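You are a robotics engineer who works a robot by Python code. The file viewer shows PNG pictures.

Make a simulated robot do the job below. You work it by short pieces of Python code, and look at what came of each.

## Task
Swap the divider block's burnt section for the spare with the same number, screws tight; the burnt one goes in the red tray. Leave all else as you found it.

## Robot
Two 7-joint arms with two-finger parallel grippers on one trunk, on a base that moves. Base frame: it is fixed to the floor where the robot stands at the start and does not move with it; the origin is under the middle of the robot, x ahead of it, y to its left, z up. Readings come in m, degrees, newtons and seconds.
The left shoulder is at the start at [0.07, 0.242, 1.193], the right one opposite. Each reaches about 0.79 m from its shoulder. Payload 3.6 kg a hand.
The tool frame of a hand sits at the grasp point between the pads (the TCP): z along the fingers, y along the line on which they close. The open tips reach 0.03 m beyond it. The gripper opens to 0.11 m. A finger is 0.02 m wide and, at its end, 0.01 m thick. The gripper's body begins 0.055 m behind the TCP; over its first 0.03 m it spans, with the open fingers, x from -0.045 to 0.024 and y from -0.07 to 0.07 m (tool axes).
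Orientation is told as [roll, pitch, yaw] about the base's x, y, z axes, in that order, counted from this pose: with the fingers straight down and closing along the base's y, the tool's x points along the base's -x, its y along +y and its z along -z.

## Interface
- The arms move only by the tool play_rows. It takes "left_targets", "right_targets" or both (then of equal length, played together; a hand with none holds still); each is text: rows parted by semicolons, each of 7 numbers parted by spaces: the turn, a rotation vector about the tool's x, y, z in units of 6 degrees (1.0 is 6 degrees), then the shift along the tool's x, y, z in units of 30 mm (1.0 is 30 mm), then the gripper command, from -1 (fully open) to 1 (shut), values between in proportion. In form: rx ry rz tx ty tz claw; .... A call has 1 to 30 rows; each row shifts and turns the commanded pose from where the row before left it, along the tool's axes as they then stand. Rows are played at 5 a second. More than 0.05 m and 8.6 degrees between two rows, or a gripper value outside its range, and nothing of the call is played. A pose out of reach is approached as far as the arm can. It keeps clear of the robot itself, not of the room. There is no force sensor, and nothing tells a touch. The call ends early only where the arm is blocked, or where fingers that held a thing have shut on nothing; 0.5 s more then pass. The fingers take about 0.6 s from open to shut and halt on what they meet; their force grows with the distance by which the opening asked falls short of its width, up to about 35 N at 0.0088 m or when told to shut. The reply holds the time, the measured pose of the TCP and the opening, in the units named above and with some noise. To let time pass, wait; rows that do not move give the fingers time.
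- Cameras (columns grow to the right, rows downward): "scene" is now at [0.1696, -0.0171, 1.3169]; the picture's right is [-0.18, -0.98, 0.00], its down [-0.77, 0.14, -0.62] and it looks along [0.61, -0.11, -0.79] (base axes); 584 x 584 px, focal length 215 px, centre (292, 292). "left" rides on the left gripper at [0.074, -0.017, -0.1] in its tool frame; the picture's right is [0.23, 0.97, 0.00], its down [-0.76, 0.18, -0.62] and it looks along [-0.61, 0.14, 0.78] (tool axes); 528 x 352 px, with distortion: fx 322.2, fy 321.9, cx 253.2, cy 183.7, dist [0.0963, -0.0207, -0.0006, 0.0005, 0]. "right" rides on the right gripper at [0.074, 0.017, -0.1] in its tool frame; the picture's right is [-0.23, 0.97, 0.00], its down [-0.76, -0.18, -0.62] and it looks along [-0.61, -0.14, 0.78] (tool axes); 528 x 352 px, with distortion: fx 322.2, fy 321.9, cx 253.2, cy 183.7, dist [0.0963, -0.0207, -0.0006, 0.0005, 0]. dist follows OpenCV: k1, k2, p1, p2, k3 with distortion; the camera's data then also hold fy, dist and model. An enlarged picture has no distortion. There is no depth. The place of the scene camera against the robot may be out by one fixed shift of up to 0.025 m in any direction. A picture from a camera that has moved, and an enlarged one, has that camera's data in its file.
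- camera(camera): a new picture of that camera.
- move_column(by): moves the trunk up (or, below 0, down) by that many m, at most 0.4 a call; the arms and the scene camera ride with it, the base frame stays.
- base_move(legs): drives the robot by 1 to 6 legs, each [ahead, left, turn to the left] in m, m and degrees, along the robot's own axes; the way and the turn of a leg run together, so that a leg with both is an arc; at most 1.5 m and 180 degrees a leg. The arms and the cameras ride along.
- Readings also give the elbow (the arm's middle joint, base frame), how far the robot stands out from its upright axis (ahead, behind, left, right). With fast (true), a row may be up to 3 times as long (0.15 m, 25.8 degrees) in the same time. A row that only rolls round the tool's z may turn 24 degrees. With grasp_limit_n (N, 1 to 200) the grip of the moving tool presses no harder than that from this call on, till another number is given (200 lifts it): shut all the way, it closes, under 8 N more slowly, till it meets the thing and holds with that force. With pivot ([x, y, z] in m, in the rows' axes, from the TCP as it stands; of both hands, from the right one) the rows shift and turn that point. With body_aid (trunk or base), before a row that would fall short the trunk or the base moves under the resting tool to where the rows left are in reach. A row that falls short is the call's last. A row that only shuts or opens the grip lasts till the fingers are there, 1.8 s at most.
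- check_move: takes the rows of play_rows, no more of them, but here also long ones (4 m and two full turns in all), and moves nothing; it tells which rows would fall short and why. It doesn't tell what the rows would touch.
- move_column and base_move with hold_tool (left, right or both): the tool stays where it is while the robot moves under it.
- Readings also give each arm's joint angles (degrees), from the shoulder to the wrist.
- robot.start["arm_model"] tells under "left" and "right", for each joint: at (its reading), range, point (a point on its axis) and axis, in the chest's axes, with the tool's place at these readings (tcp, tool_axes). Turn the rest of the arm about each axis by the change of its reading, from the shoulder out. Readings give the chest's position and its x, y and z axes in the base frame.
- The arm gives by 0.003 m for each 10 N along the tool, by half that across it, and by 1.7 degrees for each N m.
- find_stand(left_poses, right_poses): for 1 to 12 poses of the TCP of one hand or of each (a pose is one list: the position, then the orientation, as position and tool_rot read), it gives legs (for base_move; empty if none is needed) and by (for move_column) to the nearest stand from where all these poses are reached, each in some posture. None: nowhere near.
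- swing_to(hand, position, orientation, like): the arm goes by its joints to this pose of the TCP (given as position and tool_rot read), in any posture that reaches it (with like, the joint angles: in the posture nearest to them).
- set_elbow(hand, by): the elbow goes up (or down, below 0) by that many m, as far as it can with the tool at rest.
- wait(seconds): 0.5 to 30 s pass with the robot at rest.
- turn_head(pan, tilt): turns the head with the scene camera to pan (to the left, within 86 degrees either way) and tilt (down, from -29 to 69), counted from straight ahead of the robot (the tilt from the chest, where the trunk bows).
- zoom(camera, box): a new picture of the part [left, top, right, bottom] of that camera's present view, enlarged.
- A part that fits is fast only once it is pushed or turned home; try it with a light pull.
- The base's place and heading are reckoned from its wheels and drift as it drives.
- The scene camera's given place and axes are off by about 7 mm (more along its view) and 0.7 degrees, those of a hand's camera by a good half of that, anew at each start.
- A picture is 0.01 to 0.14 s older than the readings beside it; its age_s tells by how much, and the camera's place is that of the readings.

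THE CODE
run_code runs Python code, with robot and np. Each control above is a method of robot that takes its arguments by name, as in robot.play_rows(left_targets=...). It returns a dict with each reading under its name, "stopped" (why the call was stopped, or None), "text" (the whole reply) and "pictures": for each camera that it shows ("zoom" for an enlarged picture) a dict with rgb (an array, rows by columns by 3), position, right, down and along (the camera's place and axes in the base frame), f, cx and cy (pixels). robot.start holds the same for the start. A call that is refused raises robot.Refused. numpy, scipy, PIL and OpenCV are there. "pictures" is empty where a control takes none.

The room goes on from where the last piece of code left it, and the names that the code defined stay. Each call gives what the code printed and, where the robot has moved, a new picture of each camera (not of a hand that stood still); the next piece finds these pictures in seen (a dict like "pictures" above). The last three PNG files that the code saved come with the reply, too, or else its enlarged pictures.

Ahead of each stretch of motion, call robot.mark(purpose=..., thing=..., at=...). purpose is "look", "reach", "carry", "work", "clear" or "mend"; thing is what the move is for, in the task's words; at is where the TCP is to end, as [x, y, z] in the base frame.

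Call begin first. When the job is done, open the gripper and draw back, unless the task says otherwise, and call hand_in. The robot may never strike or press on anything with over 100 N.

Request:
begin()

```text
The code runs in /workdir/runs/start0.
time_s: 0.0
left_position: [0.4757, 0.0774, 1.2276]
left_tool_rot: [0.0, 0.0, -0.1]
left_grip_width: 0.1097
left_joint angles: [132.7, 19.2, -98.5, 82.0, 163.5, -121.2, 104.2]
left_elbow: [0.3237, 0.3166, 1.3625]
right_position: [0.3955, -0.2839, 1.0753]
right_tool_rot: [0.1, 0.0, 0.0]
right_grip_width: 0.1099
right_joint angles: [106.7, 65.5, -85.4, 123.9, -121.9, 121.8, -162.7]
right_elbow: [0.2238, -0.5107, 1.2207]
trunk travel left (down, up): [-0.309, 0.454]
robot x, y, heading: [0.0005, -0.0003, -0.2]
stands out: [0.531, 0.326, 0.385, 0.579]
chest position: [0.0504, -0.0001, 1.1954]
chest axes: [[0.9902, 0.0, -0.1399], [0.0, 1.0, 0.0001], [0.1399, -0.0001, 0.9902]]
head pan, tilt: [-10.2, 51.9]
at 0 s; pictures: scene, right, left
```

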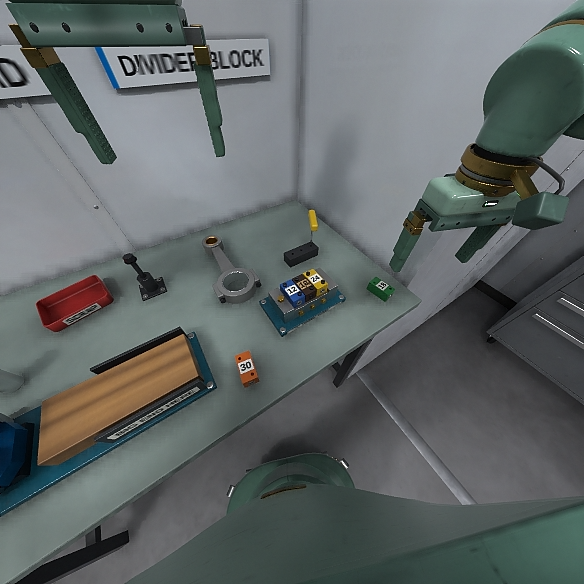

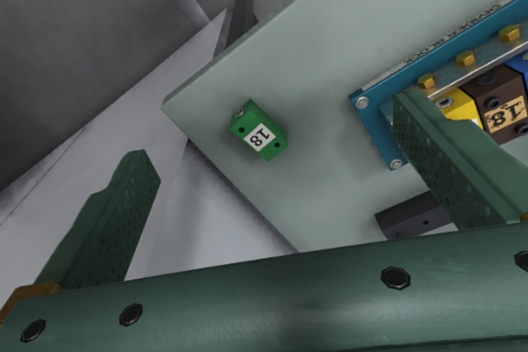

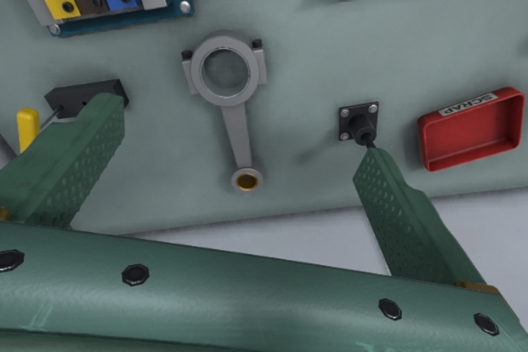

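```python
from PIL import Image
import json
def save(p,name,scale=1):
    im=Image.fromarray(p['rgb'])
    if scale!=1: im=im.resize((int(im.width*scale),int(im.height*scale)),Image.LANCZOS)
    im.save(name)
print(robot.start.keys())
for k,v in robot.start['pictures'].items():
    print(k,{a:b for a,b in v.items() if a!='rgb'})
print(robot.start['arm_model'])
z=robot.zoom(camera='scene',box=[250,250,350,350]);print(z['text']);z1=z['pictures']['zoom'];save(z1,'a.png')
print({a:b for a,b in z1.items() if a!='rgb'},z1['rgb'].shape)
z2=robot.zoom(camera='scene',box=[265,195,345,275])['pictures']['zoom'];save(z2,'b.png')
z3=robot.zoom(camera='right',box=[330,0,528,180])['pictures']['zoom'];save(z3,'c.png')
```

```text
dict_keys(['stopped', 'text', 'time_s', 'left_position', 'left_tool_rot', 'left_grip_width', 'left_joint angles', 'left_elbow', 'right_position', 'right_tool_rot', 'right_grip_width', 'right_joint angles', 'right_elbow', 'trunk travel left (down, up)', 'robot x, y, heading', 'stands out', 'chest position', 'chest axes', 'head pan, tilt', 'pictures', 'arm_model'])
scene {'position': array([ 0.1696, -0.0171,  1.3169]), 'right': array([-0.1767, -0.9843,  0.    ]), 'down': array([-0.7744,  0.1391, -0.6172]), 'along': array([ 0.6075, -0.1091, -0.7868]), 'f': 215.2, 'cx': 292.0, 'cy': 292.0, 'age_s': 0.085}
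right {'position': array([ 0.3208, -0.2675,  1.1759]), 'right': array([2.271e-01, 9.739e-01, 2.000e-04]), 'down': array([ 0.7616, -0.1777,  0.6232]), 'along': array([ 0.607 , -0.1414, -0.782 ]), 'f': 322.2, 'cx': 253.2, 'cy': 183.7, 'fy': 321.9, 'dist': array([ 0.0963, -0.0207, -0.0006,  0.0005,  0.    ]), 'model': 'radial', 'age_s': 0.097}
left {'position': array([0.4029, 0.0592, 1.3274]), 'right': array([-0.2276,  0.9738, -0.    ]), 'down': array([0.761 , 0.1778, 0.6239]), 'along': array([ 0.6075,  0.142 , -0.7816]), 'f': 322.2, 'cx': 253.2, 'cy': 183.7, 'fy': 321.9, 'dist': array([ 0.0963, -0.0207, -0.0006,  0.0005,  0.    ]), 'model': 'radial', 'age_s': 0.094}
{'left': {'at': [132.69, 19.2, -98.51, 81.96, 163.46, -121.17, 104.16], 'range': [[-66.0, 170.0], [-23.0, 147.0], [-147.0, 147.0], [2.0, 144.0], [-164.0, 164.0], [-164.0, 164.0], [-172.0, 172.0]], 'point': [[0.0193, 0.1738, 0.0002], [0.0194, 0.2419, 0.0002], [0.0843, 0.2726, 0.0601], [0.2457, 0.3172, 0.2033], [0.3043, 0.2496, 0.2398], [0.3891, 0.0775, 0.2791], [0.3968, 0.0774, 0.2246]], 'axis': [[0.0, -1.0, 0.0001], [-0.6784, 0.0001, 0.7347], [-0.6939, -0.3289, -0.6406], [0.6352, 0.1396, -0.7596], [-0.433, 0.8788, -0.2006], [-0.9015, 0.2112, 0.3778], [-0.1398, 0.0001, 0.9902]], 'slides': [False, False, False, False, False, False, False], 'tcp': [0.4156, 0.0774, 0.091], 'tool_axes': [[-0.9902, -0.0008, -0.1398], [-0.0008, 1.0, -0.0002], [0.1398, -0.0001, -0.9902]]}, 'right': {'at': [106.73, 65.46, -85.43, 123.86, -121.87, 121.78, -162.67], 'range': [[-66.0, 170.0], [-23.0, 147.0], [-147.0, 147.0], [2.0, 144.0], [-164.0, 164.0], [-164.0, 164.0], [-172.0, 172.0]], 'point': [[0.0193, -0.1735, 0.0002], [0.0193, -0.2416, 0.0002], [0.0566, -0.3267, 0.0114], [0.168, -0.5133, 0.0475], [0.2357, -0.4502, 0.0755], [0.3298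, -0.2836, 0.1174], [0.3374, -0.2837, 0.0629]], 'axis': [[0.0, -1.0, 0.0001], [0.2883, -0.0001, -0.9575], [0.3976, -0.9097, 0.1198], [-0.3568, -0.0329, 0.9336], [0.4804, 0.8507, 0.2136], [-0.1858, 0.8264, -0.5315], [0.1396, -0.0003, -0.9902]], 'slides': [False, False, False, False, False, False, False], 'tcp': [0.3563, -0.2837, -0.0708], 'tool_axes': [[-0.9902, -0.0002, -0.1396], [-0.0002, 1.0, -0.0003], [0.1396, -0.0003, -0.9902]]}}
5.84 times; it has an f, cx and cy of its own
{'position': array([ 0.1696, -0.0171,  1.3169]), 'right': array([-0.1767, -0.9843,  0.    ]), 'down': array([-0.7744,  0.1391, -0.6172]), 'along': array([ 0.6075, -0.1091, -0.7868]), 'f': 1257.0, 'cx': 245.3, 'cy': 245.3, 'age_s': 0.085} (584, 584, 3)
at 0 s; pictures: a.png, b.png, c.png
```

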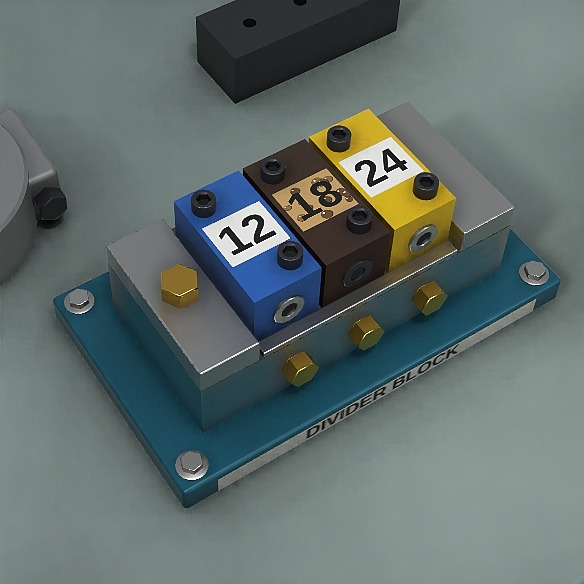

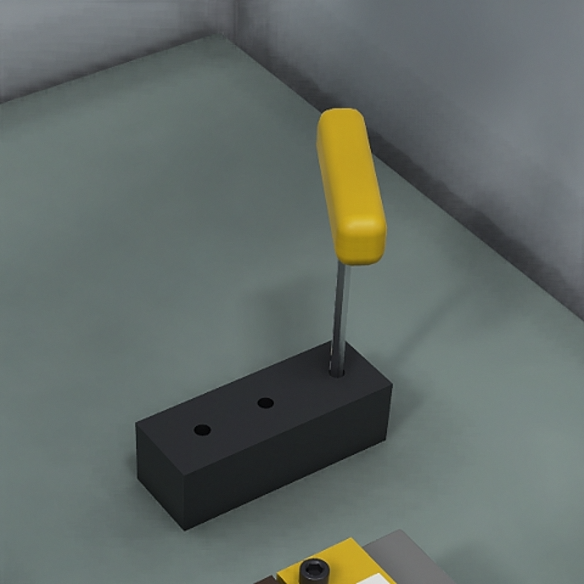

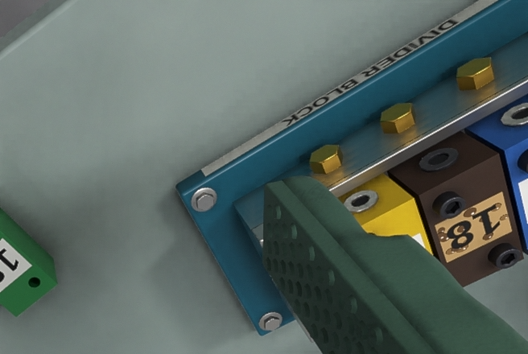

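```python
z4=robot.zoom(camera='scene',box=[355,263,405,313])['pictures']['zoom'];save(z4,'a.png')
z5=robot.zoom(camera='right',box=[200,90,320,170])['pictures']['zoom'];save(z5,'b.png',1.5)
z6=robot.zoom(camera='scene',box=[275,260,335,320])['pictures']['zoom'];save(z6,'c.png',1.5)
```

```text
at 0 s; pictures: a.png, b.png, c.png
```

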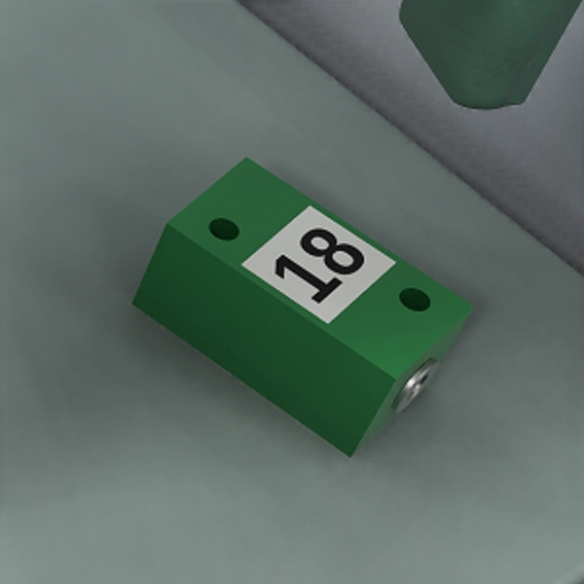

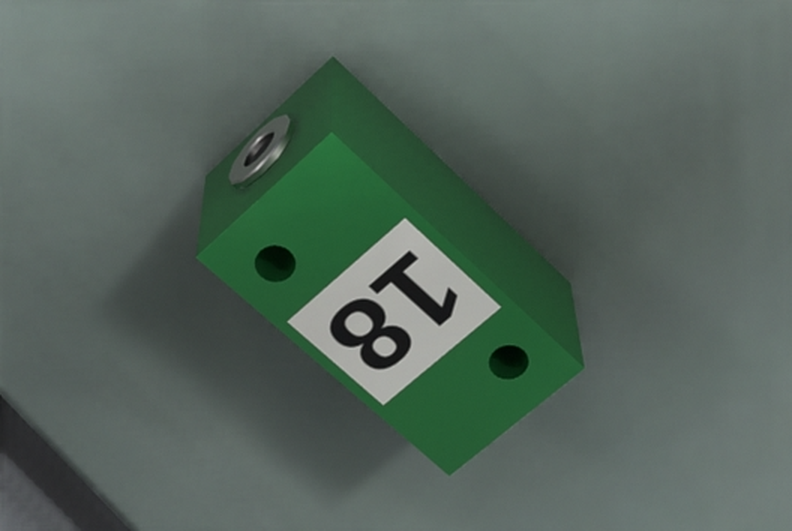

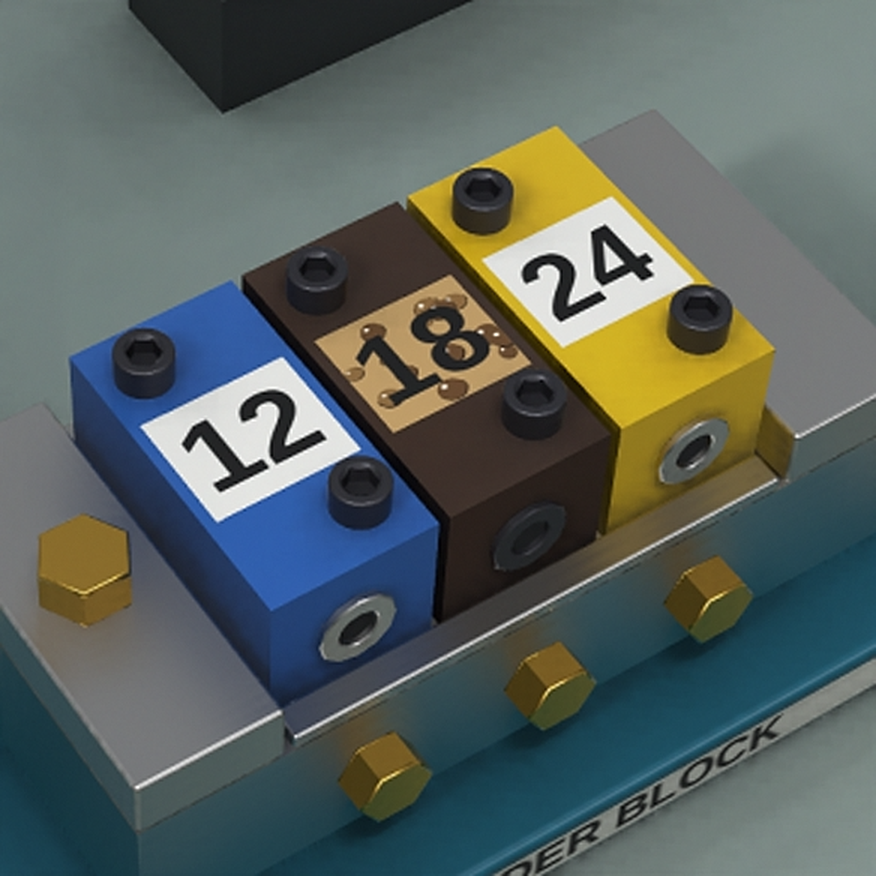

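```python
z7=robot.zoom(camera='scene',box=[0,230,290,520])['pictures']['zoom'];save(z7,'a.png',1.5)
z8=robot.zoom(camera='left',box=[0,0,210,170])['pictures']['zoom'];save(z8,'b.png',1.5)
z9=robot.zoom(camera='scene',box=[25,255,125,355])['pictures']['zoom'];save(z9,'c.png',1)
```

```text
at 0 s; pictures: a.png, b.png, c.png
```

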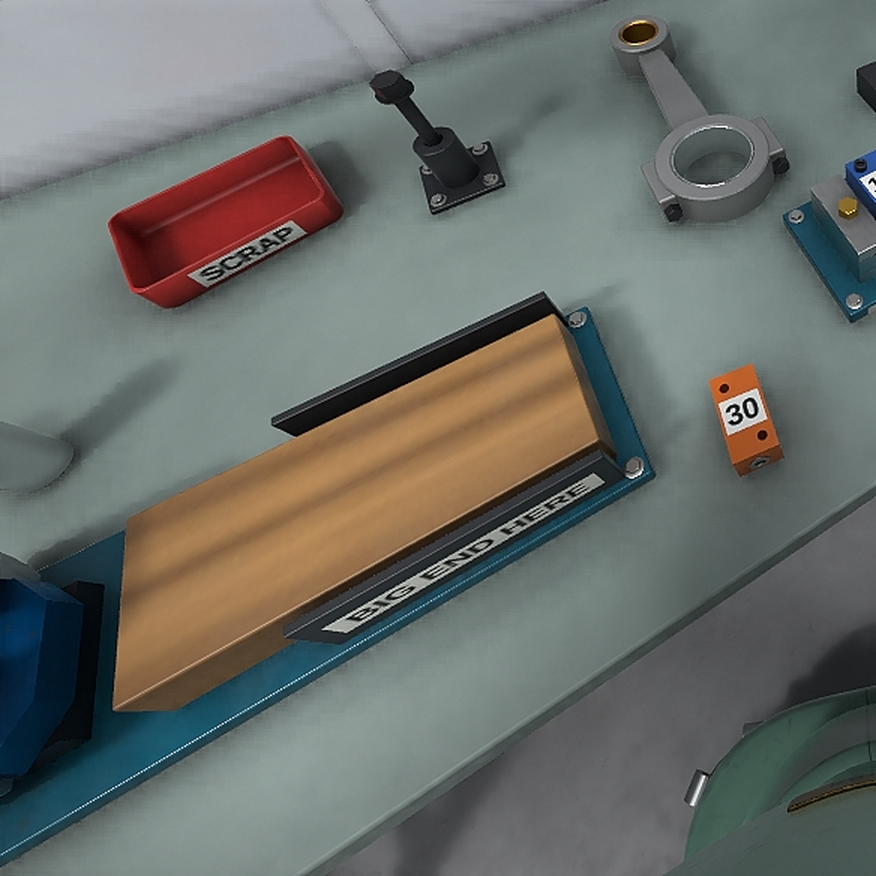

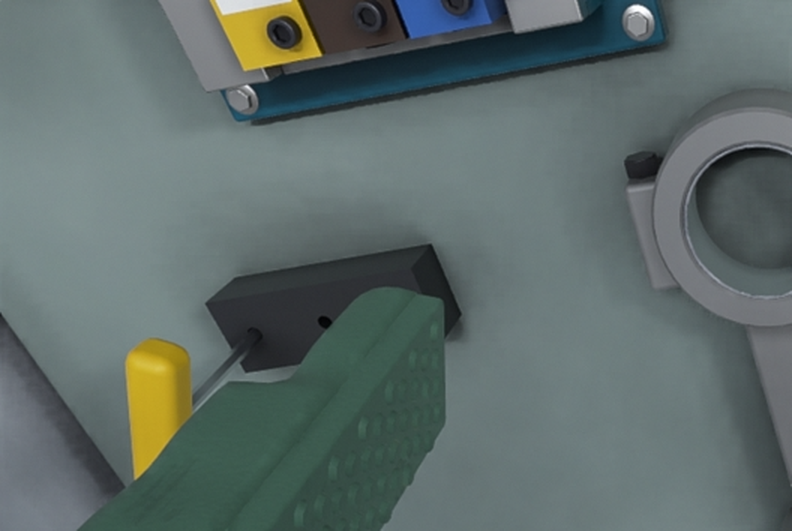

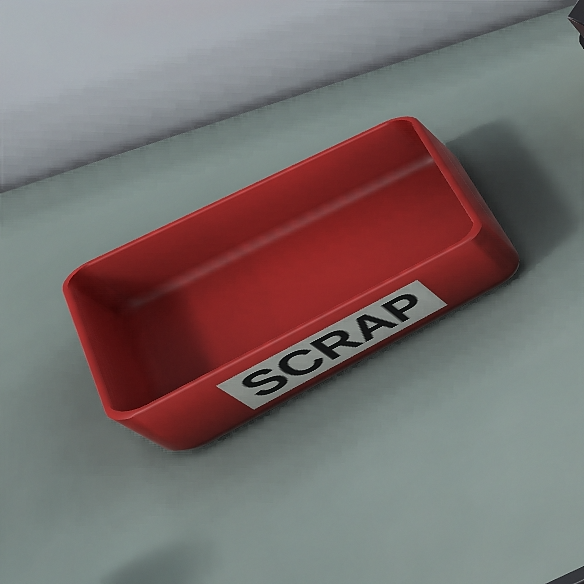

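```python
import cv2
from scipy.spatial.transform import Rotation as Rot
from scipy.optimize import least_squares
np.set_printoptions(precision=4,suppress=True,linewidth=160)
def camR(p): 
    M=np.array([p['right'],p['down'],p['along']]).T
    U,_,Vt=np.linalg.svd(M); return U@Vt
def nrm(p,u,v):
    if 'dist' in p and p['dist'] is not None:
        K=np.array([[p['f'],0,p['cx']],[0,p['fy'],p['cy']],[0,0,1.]])
        x,y=cv2.undistortPoints(np.array([[[u,v]]],float),K,np.array(p['dist']))[0,0]
    else: x,y=(u-p['cx'])/p['f'],(v-p['cy'])/p['f']
    return np.array([x,y,1.])
def ray(p,u,v):
    d=camR(p)@nrm(p,u,v); return np.array(p['position']),d/np.linalg.norm(d)
def tri(*obs):
    A=np.zeros((3,3));b=np.zeros(3);rs=[ray(*o) for o in obs]
    for o,d in rs:
        M=np.eye(3)-np.outer(d,d);A+=M;b+=M@o
    X=np.linalg.solve(A,b)
    return X,[round(1000*np.linalg.norm(np.cross(X-o,d)),1) for o,d in rs]
def onz(p,u,v,z):
    o,d=ray(p,u,v);return o+d*(z-o[2])/d[2]
print('front screw',tri((z6,535/1.5,393/1.5),(z3,451,208)))
print('back screw',tri((z6,317/1.5,268/1.5),(z3,508,260),(z8,368/1.5,17/1.5)))
print('bolt FR',tri((z1,535,270),(z3,203,200)))
print('bolt BL',tri((z1,78,298),(z8,638/1.5,22/1.5)))
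print('bolt BR',tri((z3,271,322),(z8,241/1.5,100/1.5)))
print('spare hole f',tri((z4,415,299),(z5,275/1.5,263/1.5)))
print('spare hole b',tri((z4,224,229),(z5,508/1.5,362/1.5)))
for a,b in [((395,378),(332,133)),((475,307),(197,258)),((247,157),(450,475)),((168,223),(584,367)),((351,457),(334,57)),((132,303),(570,283))]:
    print(tri((z4,*a),(z5,b[0]/1.5,b[1]/1.5)))
print('key hole',tri((z2,337,372),(z8,254/1.5,335/1.5)))
print('mid hole',tri((z2,265,403),(z8,325/1.5,322/1.5)))
for z in (z3,z5,z8,z6): print({a:b for a,b in z.items() if a!='rgb'},z['rgb'].shape)
```

```text
front screw (array([ 0.4704, -0.1163,  0.9382]), [np.float64(1.4), np.float64(1.4)])
back screw (array([ 0.5074, -0.086 ,  0.9328]), [np.float64(3.4), np.float64(2.4), np.float64(3.2)])
bolt FR (array([ 0.4723, -0.1979,  0.8834]), [np.float64(2.9), np.float64(2.9)])
bolt BL (array([ 0.5065, -0.0033,  0.8607]), [np.float64(2.0), np.float64(2.0)])
bolt BR (array([ 0.5688, -0.159 ,  0.8717]), [np.float64(2.4), np.float64(2.4)])
spare hole f (array([ 0.4582, -0.3126,  0.9085]), [np.float64(4.6), np.float64(4.6)])
spare hole b (array([ 0.4846, -0.2834,  0.9055]), [np.float64(3.5), np.float64(3.5)])
(array([ 0.4417, -0.3008,  0.9057]), [np.float64(5.0), np.float64(5.0)])
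(array([ 0.4537, -0.323 ,  0.9098]), [np.float64(5.2), np.float64(5.2)])
(array([ 0.501 , -0.2953,  0.9082]), [np.float64(3.2), np.float64(3.2)])
(array([ 0.4886, -0.2726,  0.9048]), [np.float64(3.3), np.float64(3.3)])
(array([ 0.4426, -0.3014,  0.877 ]), [np.float64(5.8), np.float64(5.8)])
(array([ 0.4903, -0.2729,  0.8759]), [np.float64(4.0), np.float64(4.0)])
key hole (array([ 0.6798, -0.1684,  0.8747]), [np.float64(1.6), np.float64(1.6)])
mid hole (array([ 0.6638, -0.1338,  0.8767]), [np.float64(1.2), np.float64(1.2)])
{'position': array([ 0.3208, -0.2675,  1.1759]), 'right': array([0.2271, 0.9739, 0.0002]), 'down': array([ 0.7616, -0.1777,  0.6232]), 'along': array([ 0.607 , -0.1414, -0.782 ]), 'f': 653.6, 'cx': -13.9, 'cy': 361.0, 'age_s': 0.097} (354, 528, 3)
{'position': array([ 0.3208, -0.2675,  1.1759]), 'right': array([0.2271, 0.9739, 0.0002]), 'down': array([ 0.7616, -0.1777,  0.6232]), 'along': array([ 0.607 , -0.1414, -0.782 ]), 'f': 1422.1, 'cx': 234.3, 'cy': 412.4, 'age_s': 0.097} (354, 528, 3)
{'position': array([0.4029, 0.0592, 1.3274]), 'right': array([-0.2276,  0.9738, -0.    ]), 'down': array([0.761 , 0.1778, 0.6239]), 'along': array([ 0.6075,  0.142 , -0.7816]), 'f': 689.2, 'cx': 567.6, 'cy': 381.9, 'age_s': 0.094} (354, 528, 3)
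{'position': array([ 0.1696, -0.0171,  1.3169]), 'right': array([-0.1767, -0.9843,  0.    ]), 'down': array([-0.7744,  0.1391, -0.6172]), 'along': array([ 0.6075, -0.1091, -0.7868]), 'f': 2095.0, 'cx': 165.5, 'cy': 311.5, 'age_s': 0.085} (584, 584, 3)
at 0 s; pictures: none, as the robot has not moved
```

```python
def proj(p,X):
    c=camR(p).T@(np.array(X)-p['position'])
    x,y=c[0]/c[2],c[1]/c[2]
    if 'dist' in p:
        k1,k2,p1,p2,k3=p['dist'];r2=x*x+y*y;s=1+k1*r2+k2*r2*r2
        x,y=x*s+2*p1*x*y+p2*(r2+2*x*x),y*s+p1*(r2+2*y*y)+2*p2*x*y
        return np.array([p['f']*x+p['cx'],p['fy']*y+p['cy']])
    return np.array([p['f']*x+p['cx'],p['f']*y+p['cy']])
zf1=robot.zoom(camera='scene',box=[380,170,500,290])['pictures']['zoom'];save(zf1,'a.png',1.5)
zf2=robot.zoom(camera='scene',box=[85,40,235,190])['pictures']['zoom'];save(zf2,'b.png',1.5)
zf3=robot.zoom(camera='scene',box=[380,100,584,304])['pictures']['zoom'];save(zf3,'c.png',1.5)
for s in (1,-1):
    print(proj(zf1,np.array(robot.start['right_position'])+[0,s*0.055,-0.03])*1.5, proj(zf2,np.array(robot.start['left_position'])+[0,s*0.055,-0.03])*1.5)
```

```text
[ 65.5763 736.1328] [248.876  791.3062]
[484.2533 678.6701] [784.6506 751.1448]
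at 0 s; pictures: a.png, b.png, c.png
```

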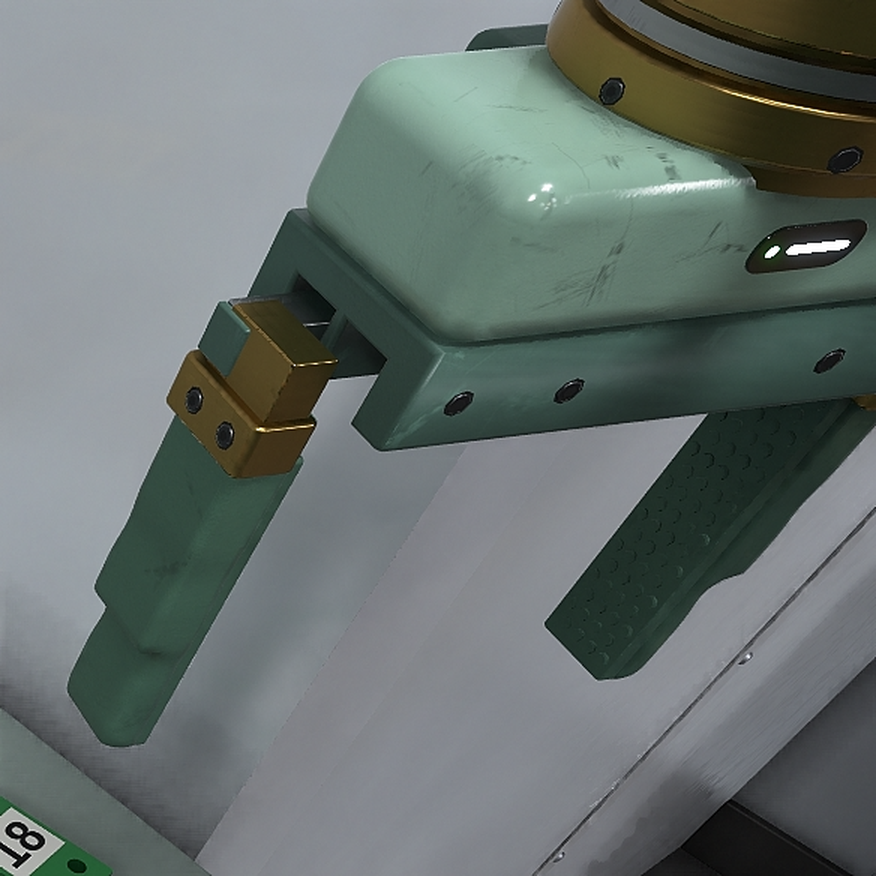

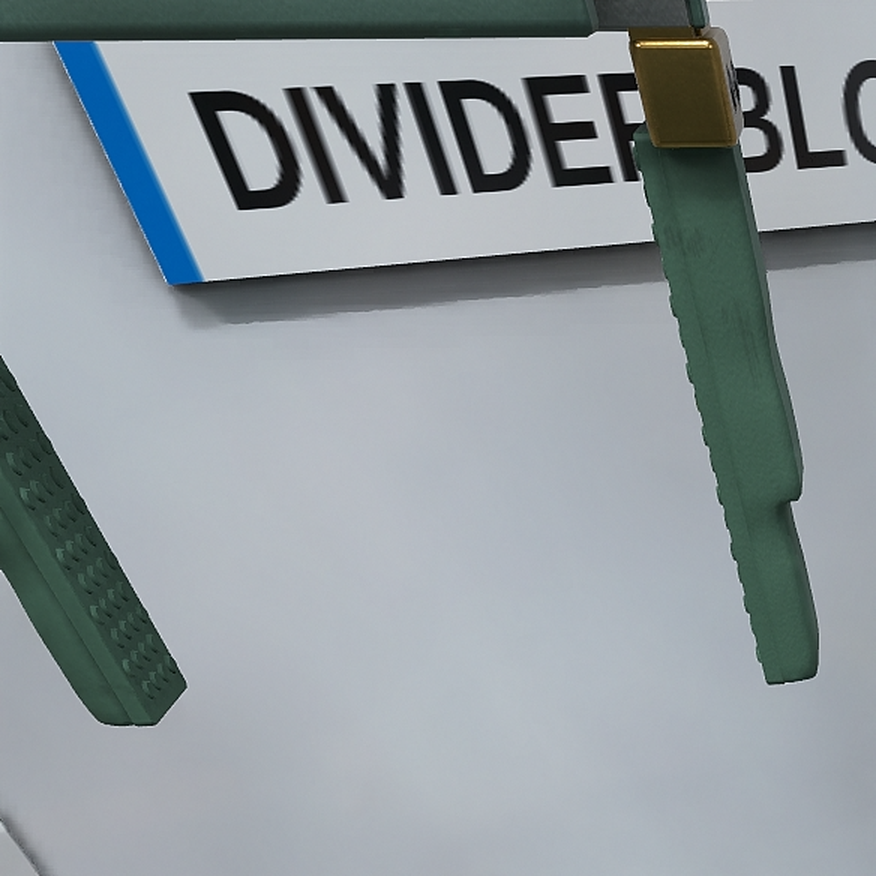

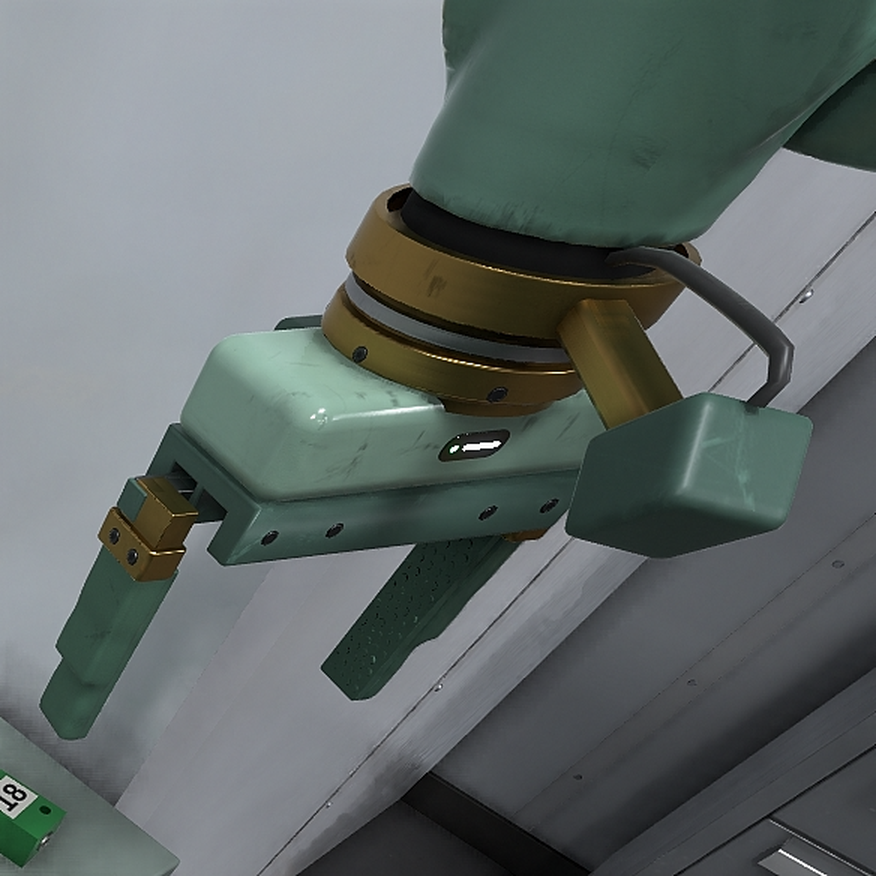

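```python
zr1=robot.zoom(camera='right',box=[80,130,200,210])['pictures']['zoom']
zr2=robot.zoom(camera='right',box=[350,70,470,150])['pictures']['zoom']
zl1=robot.zoom(camera='left',box=[40,70,160,150])['pictures']['zoom']
zl2=robot.zoom(camera='left',box=[310,120,430,200])['pictures']['zoom']
def mosaic(ps,name,cols=2,scale=1):
    h=max(p['rgb'].shape[0] for p in ps);w=max(p['rgb'].shape[1] for p in ps)
    rows=(len(ps)+cols-1)//cols
    M=np.zeros((h*rows,w*cols,3),np.uint8)
    for i,p in enumerate(ps):
        a=p['rgb'];M[(i//cols)*h:(i//cols)*h+a.shape[0],(i%cols)*w:(i%cols)*w+a.shape[1]]=a
    save({'rgb':M},name,scale)
mosaic([zr1,zr2,zl1,zl2],'a.png')
zl3=robot.zoom(camera='left',box=[170,10,470,210])['pictures']['zoom'];save(zl3,'b.png',2)
zs3=robot.zoom(camera='scene',box=[110,190,270,350])['pictures']['zoom'];save(zs3,'c.png',1.5)
```

```text
at 0 s; pictures: a.png, b.png, c.png
```

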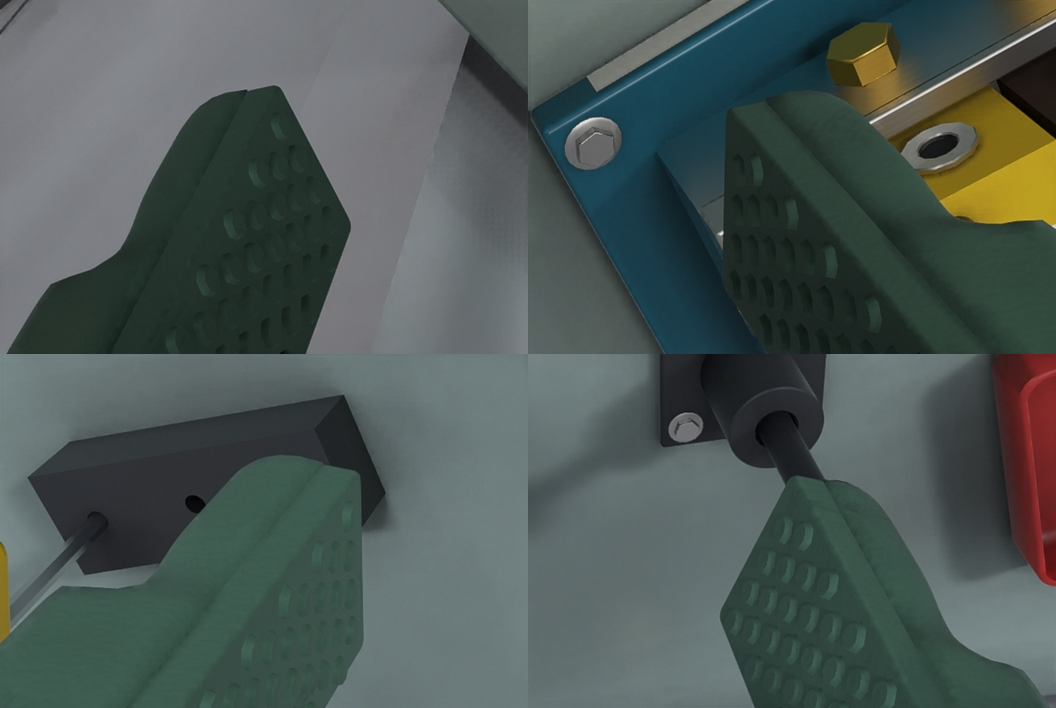

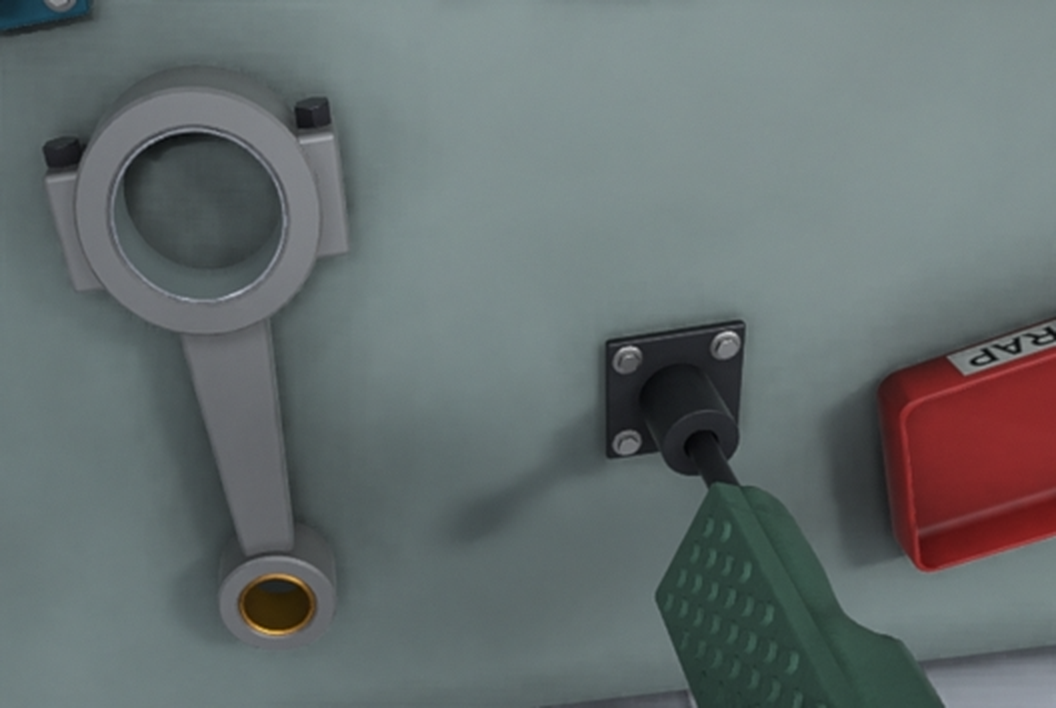

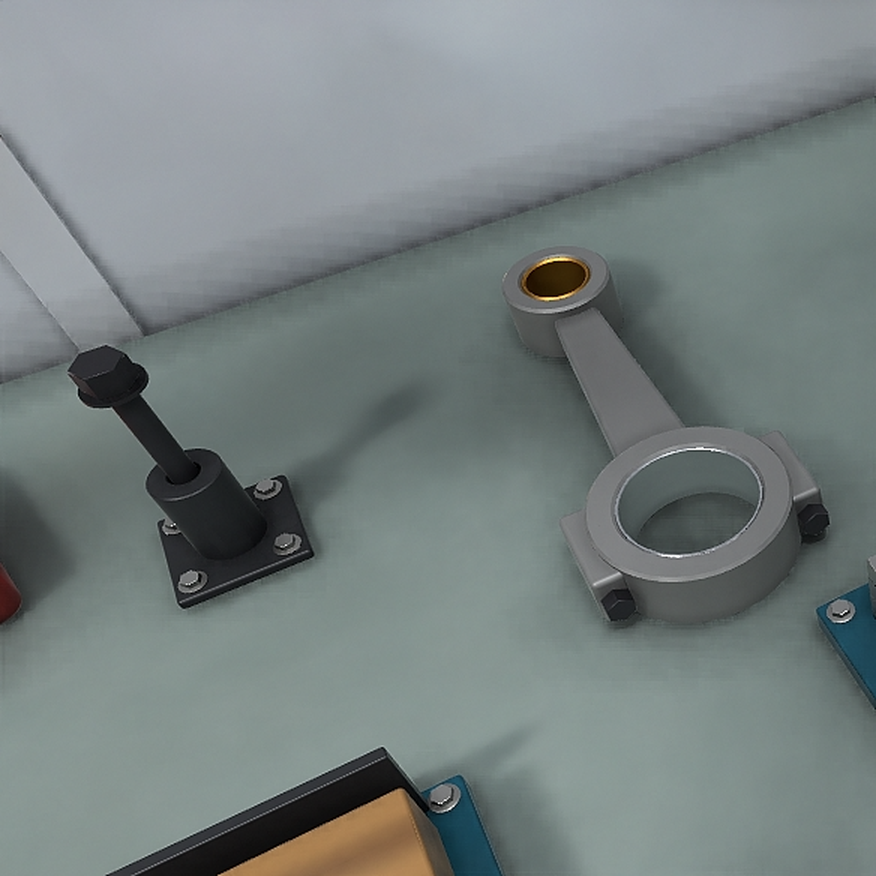

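```python
R0=np.diag([-1.,1,-1])
def toolR(rpy): return Rot.from_euler('xyz',rpy,degrees=True).as_matrix()@R0
def rpy_of(R): return Rot.from_matrix(R@R0.T).as_euler('xyz',degrees=True)
def Rz(a): return Rot.from_euler('z',a,degrees=True).as_matrix()
def corr(p,c):
    R=camR(p);q=dict(p);q['position']=np.array(p['position'])+R@c[:3]
    R2=R@Rot.from_rotvec(c[3:]).as_matrix();q['right'],q['down'],q['along']=R2.T;return q
class BA:
    def __init__(s): s.v={};s.pr={};s.obs=[];s.extra=[]
    def var(s,n,x,sig=None):
        s.v[n]=np.atleast_1d(np.array(x,float))
        if sig is not None: s.pr[n]=(s.v[n].copy(),np.array(sig,float))
    def see(s,cam,p,u,v,f,sig=2.,tag=''):
        if isinstance(f,str):
            n=f;tag=tag or n
            if n not in s.v: s.var(n,onz(p,u,v,0.9),1.)
            f=lambda V,n=n:V[n]
        s.obs.append((cam,{a:b for a,b in p.items() if a!='rgb'},np.array([u,v]),f,sig,tag))
    def unpack(s,x):
        V={};i=0
        for n,a in s.v.items(): V[n]=x[i:i+len(a)];i+=len(a)
        return V
    def res(s,x):
        V=s.unpack(x);r=[];cache={}
        for cam,p,uv,f,sig,tag in s.obs:
            k=(cam,tuple(p['position']),tuple(p['along']),tuple(p['right']))
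            if k not in cache:
                q=corr(p,V[cam]);cache[k]=(np.array([q['right'],q['down'],q['along']]),q['position'])
            Rt,o=cache[k];c=Rt@(f(V)-o)
            r.append((np.array([p['f']*c[0]/c[2]+p['cx'],p['f']*c[1]/c[2]+p['cy']])-uv)/sig)
        for n,(m,sg) in s.pr.items(): r.append((V[n]-m)/sg)
        for e in s.extra: r.append(np.atleast_1d(e(V)))
        return np.concatenate(r)
    def solve(s,show=True,thr=0):
        x=np.concatenate(list(s.v.values()))
        o=least_squares(s.res,x,x_scale='jac',loss='soft_l1',f_scale=2.,max_nfev=40);s.v=s.unpack(o.x)
        s.sd=s.unpack(np.sqrt(np.abs(np.diag(np.linalg.pinv(o.jac.T@o.jac)))))
        if show:
            r=s.res(o.x)
            for i,ob in enumerate(s.obs):
                if np.linalg.norm(r[2*i:2*i+2])>thr: print(ob[0],ob[5],np.round(r[2*i:2*i+2]*ob[4],1))
        return s.v
B=BA()
B.var('scene',np.zeros(6),[.015]*3+[.01]*3);B.var('left',np.zeros(6),[.003]*3+[.006]*3);B.var('right',np.zeros(6),[.003]*3+[.006]*3)
B.var('tip',[0.009,0.03,0.0],[.002,.001,.001])
S=robot.start
def tipf(rd,h,sx,sy):
    P=np.array(rd[h+'_position']);R=toolR(rd[h+'_tool_rot']);w=rd[h+'_grip_width']
    return lambda V:P+R@np.array([sx*V['tip'][0],sy*(w/2+V['tip'][2]),V['tip'][1]])
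B.see('right',zr1,277,85,tipf(S,'right',1,-1),3,'tip');B.see('right',zr1,352,226,tipf(S,'right',-1,-1),3,'tip')
B.see('right',zr2,727-528,108,tipf(S,'right',1,1),3,'tip');B.see('right',zr2,722-528,290,tipf(S,'right',-1,1),6,'tip')
B.see('left',zl1,361,472-354,tipf(S,'left',1,-1),3,'tip');B.see('left',zl1,364,645-354,tipf(S,'left',-1,-1),6,'tip')
B.see('left',zl2,793-528,475-354,tipf(S,'left',1,1),3,'tip');B.see('left',zl2,719-528,616-354,tipf(S,'left',-1,1),3,'tip')
B.see('scene',zf1,544/1.5,624/1.5,tipf(S,'right',-1,-1),2,'tipR');B.see('scene',zf1,597/1.5,681/1.5,tipf(S,'right',1,-1),2,'tipR')
B.see('scene',zf1,145/1.5,744/1.5,tipf(S,'right',1,1),2,'tipR')
B.see('scene',zf2,187/1.5,687/1.5,tipf(S,'left',-1,1),2,'tipL');B.see('scene',zf2,156/1.5,725/1.5,tipf(S,'left',1,1),2,'tipL');B.see('scene',zf2,767/1.5,685/1.5,tipf(S,'left',1,-1),2,'tipL')
def pair(n,*o):
    for cam,p,u,v in o: B.see(cam,p,u,v,n,max(1.2,p['f']/800))
pair('sF',('scene',z6,535/1.5,393/1.5),('right',z3,451,208))
pair('sB',('scene',z6,317/1.5,268/1.5),('right',z3,508,260),('left',z8,368/1.5,17/1.5))
pair('bFR',('scene',z1,535,270),('right',zr2,596-528,149))
pair('bBL',('scene',z1,78,298),('left',z8,638/1.5,22/1.5))
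pair('bBR',('right',z3,272,323),('left',z8,240/1.5,100/1.5))
pair('yB',('scene',z6,483/1.5,190/1.5),('left',z8,283/1.5,34/1.5))
pair('hF',('scene',z4,415,299),('right',z5,275/1.5,263/1.5));pair('hB',('scene',z4,224,229),('right',z5,508/1.5,362/1.5))
for i,(a,b) in enumerate([((395,378),(332,133)),((475,307),(197,258)),((247,157),(450,475)),((168,223),(584,367)),((351,457),(334,57)),((132,303),(570,283))]):
    pair('g%d'%i,('scene',z4,*a),('right',z5,b[0]/1.5,b[1]/1.5))
pair('kh',('scene',z2,337,372),('left',zl1,97,521-354));pair('mh',('scene',z2,265,403),('left',zl1,195,504-354))
pair('rFL',('scene',z2,185,475),('left',zl1,316,429-354));pair('rFR',('scene',z2,393,383),('left',zl1,28,478-354));pair('rFLb',('scene',z2,184,531),('left',zl1,344,395-354));pair('rFRb',('scene',z2,386,439),('left',zl1,71,442-354))
pair('se',('scene',zs3,555/1.5,278/1.5),('left',zl3,277/2,604/2));pair('be',('scene',zs3,688/1.5,502/1.5),('left',zl3,198/2,214/2))
pair('p1',('scene',zs3,190/1.5,578/1.5),('left',zl3,728/2,346/2));pair('p2',('scene',zs3,286/1.5,541/1.5),('left',zl3,628/2,361/2));pair('p3',('scene',zs3,266/1.5,486/1.5),('left',zl3,627/2,444/2))
B.extra.append(lambda V:np.array([V[n][2]-V['g0'][2] for n in ('g1','g2','g3','hF','hB')]+[V['sF'][2]-V['sB'][2],V['yB'][2]-V['sB'][2],V['bFR'][2]-V['bBL'][2],V['bBR'][2]-V['bBL'][2]]+[V[n][2]-V['g4'][2] for n in ('g5','rFLb','rFRb')]+[V[n][2]-V['kh'][2] for n in ('mh','rFL','rFR')])/0.0002)
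V=B.solve(thr=1.)
for n in V: print(n,V[n],B.sd[n])
```

```text
scene tipR [-1.8  2. ]
scene sF [ 2.8 -1.1]
right sB [-0.9 -0.8]
left bBR [ 1.1 -0.8]
scene g0 [ 2.7 -1.9]
scene g4 [ 1.  -3.3]
scene rFL [-2.4 -0.4]
scene [-0.0057  0.0047  0.0196  0.0192  0.0066  0.0023] [0.0012 0.0022 0.0022 0.0048 0.0025 0.0017]
left [ 0.0048  0.0026 -0.0084  0.0082 -0.0107  0.0049] [0.0005 0.0018 0.0023 0.0046 0.003  0.0022]
right [-0.0086  0.0029 -0.0049  0.0078  0.022   0.0099] [0.0013 0.0018 0.0023 0.0053 0.0075 0.0026]
tip [0.0097 0.0232 0.0009] [0.0002 0.0028 0.0003]
sF [ 0.4714 -0.1129  0.9418] [0.0016 0.0007 0.0034]
sB [ 0.5021 -0.0848  0.9419] [0.0017 0.0007 0.0034]
bFR [ 0.4765 -0.1941  0.8841] [0.0018 0.001  0.0038]
bBL [ 0.4959 -0.0034  0.8841] [0.0019 0.0007 0.0038]
bBR [ 0.5596 -0.1592  0.8841] [0.0023 0.0011 0.0038]
yB [ 0.5138 -0.1141  0.9419] [0.0018 0.0008 0.0034]
hF [ 0.4695 -0.3149  0.895 ] [0.0016 0.0016 0.0037]
hB [ 0.495  -0.2837  0.895 ] [0.0018 0.0014 0.0037]
g0 [ 0.4509 -0.3016  0.895 ] [0.0015 0.0014 0.0037]
g1 [ 0.4658 -0.3262  0.895 ] [0.0016 0.0017 0.0037]
g2 [ 0.5138 -0.2968  0.895 ] [0.002  0.0016 0.0037]
g3 [ 0.4987 -0.2723  0.895 ] [0.0018 0.0014 0.0037]
g4 [ 0.4506 -0.3009  0.8689] [0.0016 0.0016 0.004 ]
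g5 [ 0.4985 -0.2716  0.8689] [0.002  0.0015 0.004 ]
kh [ 0.6592 -0.1603  0.8987] [0.0031 0.0013 0.0041]
mh [ 0.6459 -0.1283  0.8987] [0.003  0.0011 0.0041]
rFL [ 0.6112 -0.0893  0.8987] [0.0027 0.0009 0.0041]
rFR [ 0.6485 -0.1802  0.8987] [0.003  0.0014 0.0041]
rFLb [ 0.6117 -0.0898  0.8689] [0.0027 0.0009 0.004 ]
rFRb [ 0.6488 -0.1805  0.8689] [0.003  0.0013 0.004 ]
se [0.7261 0.1233 0.9055] [0.0054 0.0019 0.0056]
be [0.556  0.0575 0.9002] [0.0026 0.001  0.0043]
p1 [0.5702 0.2841 0.8782] [0.0032 0.003  0.005 ]
p2 [0.5862 0.2461 0.8774] [0.0033 0.0027 0.005 ]
p3 [0.6236 0.2614 0.8783] [0.0039 0.0031 0.0053]
at 0 s; pictures: none, as the robot has not moved
```

```python
B.pr['tip']=(np.array([0.0095,0.027,0.0]),np.array([.002,.005,.002]))
def solve(s,show=True,thr=1.):
    x=np.concatenate(list(s.v.values()))
    o=least_squares(s.res,x,method='lm',x_scale=0.001);s.v=s.unpack(o.x)
    s.sd=s.unpack(np.sqrt(np.abs(np.diag(np.linalg.pinv(o.jac.T@o.jac)))))
    r=s.res(o.x);print('cost',r@r,'dof',2*len(s.obs))
    if show:
        for i,ob in enumerate(s.obs):
            if np.linalg.norm(r[2*i:2*i+2])>thr: print(ob[0],ob[5],np.round(r[2*i:2*i+2]*ob[4],1))
    return s.v
BA.solve=solve
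V=B.solve()
for n in V: print(n,V[n],B.sd[n])
```

```text
cost 19.908864080562925 dof 130
scene [-0.0044  0.0054  0.0227  0.0091  0.003   0.0003] [0.0011 0.0018 0.0016 0.0039 0.0023 0.0015]
left [ 0.0033 -0.0021 -0.0039  0.0002 -0.0018  0.0043] [0.0005 0.0013 0.0016 0.0034 0.0025 0.0021]
right [-0.0039 -0.0011 -0.0005  0.0048 -0.0053  0.0041] [0.0008 0.0013 0.0016 0.004  0.0045 0.0023]
tip [0.0097 0.0286 0.0008] [0.0002 0.002  0.0003]
sF [ 0.4761 -0.1139  0.9273] [0.0012 0.0006 0.0024]
sB [ 0.5072 -0.0857  0.9273] [0.0012 0.0005 0.0024]
bFR [ 0.482  -0.197   0.8667] [0.0013 0.0007 0.0028]
bBL [ 0.5013 -0.0021  0.8667] [0.0015 0.0007 0.0028]
bBR [ 0.5673 -0.1618  0.8667] [0.0017 0.0008 0.0028]
yB [ 0.5192 -0.1152  0.9273] [0.0014 0.0007 0.0024]
hF [ 0.4751 -0.3214  0.878 ] [0.0013 0.0012 0.0028]
hB [ 0.5014 -0.2892  0.8779] [0.0014 0.001  0.0028]
g0 [ 0.4558 -0.3074  0.878 ] [0.0012 0.0011 0.0028]
g1 [ 0.4712 -0.3331  0.878 ] [0.0013 0.0012 0.0028]
g2 [ 0.5208 -0.303   0.878 ] [0.0016 0.0011 0.0028]
g3 [ 0.5052 -0.2774  0.878 ] [0.0014 0.001  0.0028]
g4 [ 0.456  -0.3075  0.8496] [0.0013 0.0012 0.003 ]
g5 [ 0.5056 -0.2775  0.8496] [0.0016 0.0011 0.003 ]
kh [ 0.6703 -0.1629  0.8796] [0.0024 0.0011 0.0031]
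mh [ 0.6566 -0.1301  0.8796] [0.0023 0.001  0.0031]
rFL [ 0.6208 -0.0903  0.8796] [0.0021 0.0008 0.0031]
rFR [ 0.6593 -0.1833  0.8796] [0.0024 0.0012 0.0031]
rFLb [ 0.621  -0.0903  0.8496] [0.0021 0.0008 0.003 ]
rFRb [ 0.6594 -0.1832  0.8496] [0.0023 0.0011 0.003 ]
se [0.7413 0.1299 0.8843] [0.005  0.0018 0.0051]
be [0.5622 0.0604 0.8841] [0.0022 0.0009 0.0037]
p1 [0.5765 0.2937 0.8612] [0.0029 0.0029 0.0045]
p2 [0.5933 0.2549 0.8598] [0.003  0.0025 0.0045]
p3 [0.6327 0.2715 0.8595] [0.0036 0.0029 0.0049]
at 0 s; pictures: none, as the robot has not moved
```

```python
CAL={k:V[k].copy() for k in ('scene','left','right')}
C=lambda p,k='scene':corr(p,CAL[k])
sc=C(S['pictures']['scene'])
print('bench',[onz(sc,*uv,0.85) for uv in [(421,302),(300,200),(0,295),(0,583),(200,447)]])
print('tray bottom',onz(C(z9),170,452,0.85),onz(C(z9),522,270,0.85))
lf=C(S['pictures']['left'],'left')
for a,b in [((412,112),(425,172)),((487,232),(421,120)),((113,425),(526,92)),((58,280),(522,145))]: print('tray rim',tri((C(z9),*a),(lf,*b)))
# key
print('handle near top',tri((C(z2),361,222),(C(z8,'left'),157/1.5,368/1.5)))
kh=V['kh']
for z in np.arange(0.96,1.02,0.01): print(z,proj(C(z2),[kh[0],kh[1],z]))
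for z in (0.917,0.919,0.921): print(z,[onz(C(z6),u/1.5,v/1.5,z) for u,v in [(243,277),(398,202),(612,432),(446,517)]])
print('post',tri((C(zs3),183/1.5,473/1.5),(C(zl3,'left'),702/2,446/2)))
AM=S['arm_model']
def fk(h,q,chest=None):
    m=AM[h];T=np.eye(4);pts=[]
    for i in range(7):
        a=np.array(m['axis'][i]);a/=np.linalg.norm(a);p=np.array(m['point'][i])
        pts.append(T[:3,:3]@p+T[:3,3])
        R=Rot.from_rotvec(a*np.radians(q[i]-m['at'][i])).as_matrix()
        Ti=np.eye(4);Ti[:3,:3]=R;Ti[:3,3]=p-R@p;T=T@Ti
    P=T[:3,:3]@m['tcp']+T[:3,3];R=T[:3,:3]@np.array(m['tool_axes']).T
    if chest is not None:
        cp,cR=chest;P=cp+cR@P;R=cR@R;pts=[cp+cR@p for p in pts]
    return P,R,pts
def chest_of(rd): return np.array(rd['chest position']),np.array(rd['chest axes']).T
for h in ('left','right'):
    P,R,pts=fk(h,S[h+'_joint angles'],chest_of(S));print(P,rpy_of(R));print(np.array(pts))
```

```text
bench [array([ 0.4396, -0.3983,  0.85  ]), array([ 0.9915, -0.1956,  0.85  ]), array([0.6555, 0.6735, 0.85  ]), array([0.1299, 0.3711, 0.85  ]), array([0.2295, 0.1328, 0.85  ])]
tray bottom [0.5102 0.4804 0.85  ] [0.581  0.3733 0.85  ]
tray rim (array([0.6582, 0.4229, 0.8795]), [np.float64(2.1), np.float64(2.1)])
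tray rim (array([0.5669, 0.3554, 0.8913]), [np.float64(1.8), np.float64(1.8)])
tray rim (array([0.505 , 0.4753, 0.879 ]), [np.float64(0.4), np.float64(0.4)])
tray rim (array([0.5784, 0.5266, 0.8839]), [np.float64(0.9), np.float64(0.9)])
handle near top (array([ 0.6378, -0.1559,  0.972 ]), [np.float64(1.0), np.float64(1.0)])
0.96 [353.2198 199.2108]
0.97 [355.4098 175.1206]
0.98 [357.6604 150.3636]
0.99 [359.9741 124.9118]
1.0 [362.3537  98.7355]
1.01 [364.8021  71.8034]
1.02 [367.3221  44.0821]
0.917 [array([ 0.5167, -0.0756,  0.917 ]), array([ 0.5286, -0.1038,  0.917 ]), array([ 0.4746, -0.1264,  0.917 ]), array([ 0.4628, -0.0973,  0.917 ])]
0.919 [array([ 0.5149, -0.0753,  0.919 ]), array([ 0.5267, -0.1034,  0.919 ]), array([ 0.473 , -0.1258,  0.919 ]), array([ 0.4613, -0.0969,  0.919 ])]
0.921 [array([ 0.5131, -0.075 ,  0.921 ]), array([ 0.5249, -0.1029,  0.921 ]), array([ 0.4715, -0.1252,  0.921 ]), array([ 0.4598, -0.0965,  0.921 ])]
post (array([0.607 , 0.2849, 0.8988]), [np.float64(0.1), np.float64(0.1)])
[0.4744 0.0772 1.2274] [0.0205 0.0268 0.0265]
[[0.0695 0.1737 1.1929]
 [0.0696 0.2418 1.1929]
 [0.1423 0.2725 1.2432]
 [0.3221 0.3171 1.3624]
 [0.3852 0.2494 1.3903]
 [0.4745 0.0773 1.4174]
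 [0.4745 0.0772 1.3623]]
[ 0.3931 -0.2839  1.0754] [-0.0215  0.0094  0.0292]
[[ 0.0695 -0.1736  1.1929]
 [ 0.0695 -0.2417  1.1929]
 [ 0.108  -0.3268  1.1987]
 [ 0.2232 -0.5135  1.2188]
 [ 0.2942 -0.4504  1.2371]
 [ 0.3932 -0.2838  1.2654]
 [ 0.3931 -0.2839  1.2104]]
at 0 s; pictures: none, as the robot has not moved
```

```python
def rows_from(poses,start,claws):
    P,R=start;out=[]
    if np.isscalar(claws): claws=[claws]*len(poses)
    for (P2,R2),c in zip(poses,claws):
        r=Rot.from_matrix(R.T@R2).as_rotvec(degrees=True)/6;t=R.T@(P2-P)/0.03
        out.append(' '.join('%.5f'%x for x in [*r,*t,c]));P,R=P2,R2
    return '; '.join(out)
def pose_of(rd,h): return np.array(rd[h+'_position']),toolR(rd[h+'_tool_rot'])
U=np.array([np.cos(np.radians(22.4)),np.sin(np.radians(22.4)),0]);W=np.array([-U[1],U[0],0])
def test(u0,v0,hd):
    o=u0*U+v0*W;T=lambda P,rpy:(Rz(-hd)@(np.array(P)-o),Rz(-hd)@toolR(rpy))
    print('stand',o,hd)
    Rp=[T([.67,-.163,1.05],[0,0,-12]),T([.67,-.163,.975],[0,0,-12]),T([.67,-.163,1.06],[0,0,-12]),T([.49,-.1,1.05],[0,0,-12]),T([.49,-.1,1.05],[0,0,-120]),T([.49,-.1,1.05],[0,0,-240]),T([.49,-.1,1.05],[0,0,-300]),T([.49,-.1,1.05],[0,0,-330])]
    Lp=[T([.49,-.1,1.0],[0,0,-67]),T([.49,-.1,.93],[0,0,-67]),T([.475,-.32,.98],[0,0,-60]),T([.475,-.32,.885],[0,0,-60]),T([.49,-.1,1.05],[0,0,-67]),T([.577,.44,1.0],[0,0,35]),T([.577,.44,.89],[0,0,35])]
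    print(robot.check_move(right_targets=rows_from(Rp,pose_of(S,'right'),-1))['text'])
    print(robot.check_move(left_targets=rows_from(Lp,pose_of(S,'left'),-1))['text'])
test(0.035,-0.17,10)
print(robot.find_stand(left_poses=[[.49,-.1,.93,0,0,-67],[.475,-.32,.885,0,0,-60],[.577,.44,.89,0,0,35]],right_poses=[[.67,-.163,.975,0,0,-12],[.49,-.1,1.05,0,0,-12]])['text'])
```

```text
stand [ 0.0971 -0.1438  0.    ] 10
right hand would fall short: row 8 (row 8: joint 5, 7 at its end (1 is at the shoulder); short by 0.001 m and 13.0 degrees; another posture of the arm reaches the last pose; with body_aid the robot looks for a place from which the rows are in reach)
left hand would fall short: row 3, 4, 5 (row 3: the arm would meet the other arm; short by 0.064 m and 2.0 degrees; another posture of the arm reaches the last pose; with body_aid the robot looks for a place from which the rows are in reach)
legs: [[0.225, -0.15, 0.0]]
by: 0.0
at 0 s; pictures: scene
```

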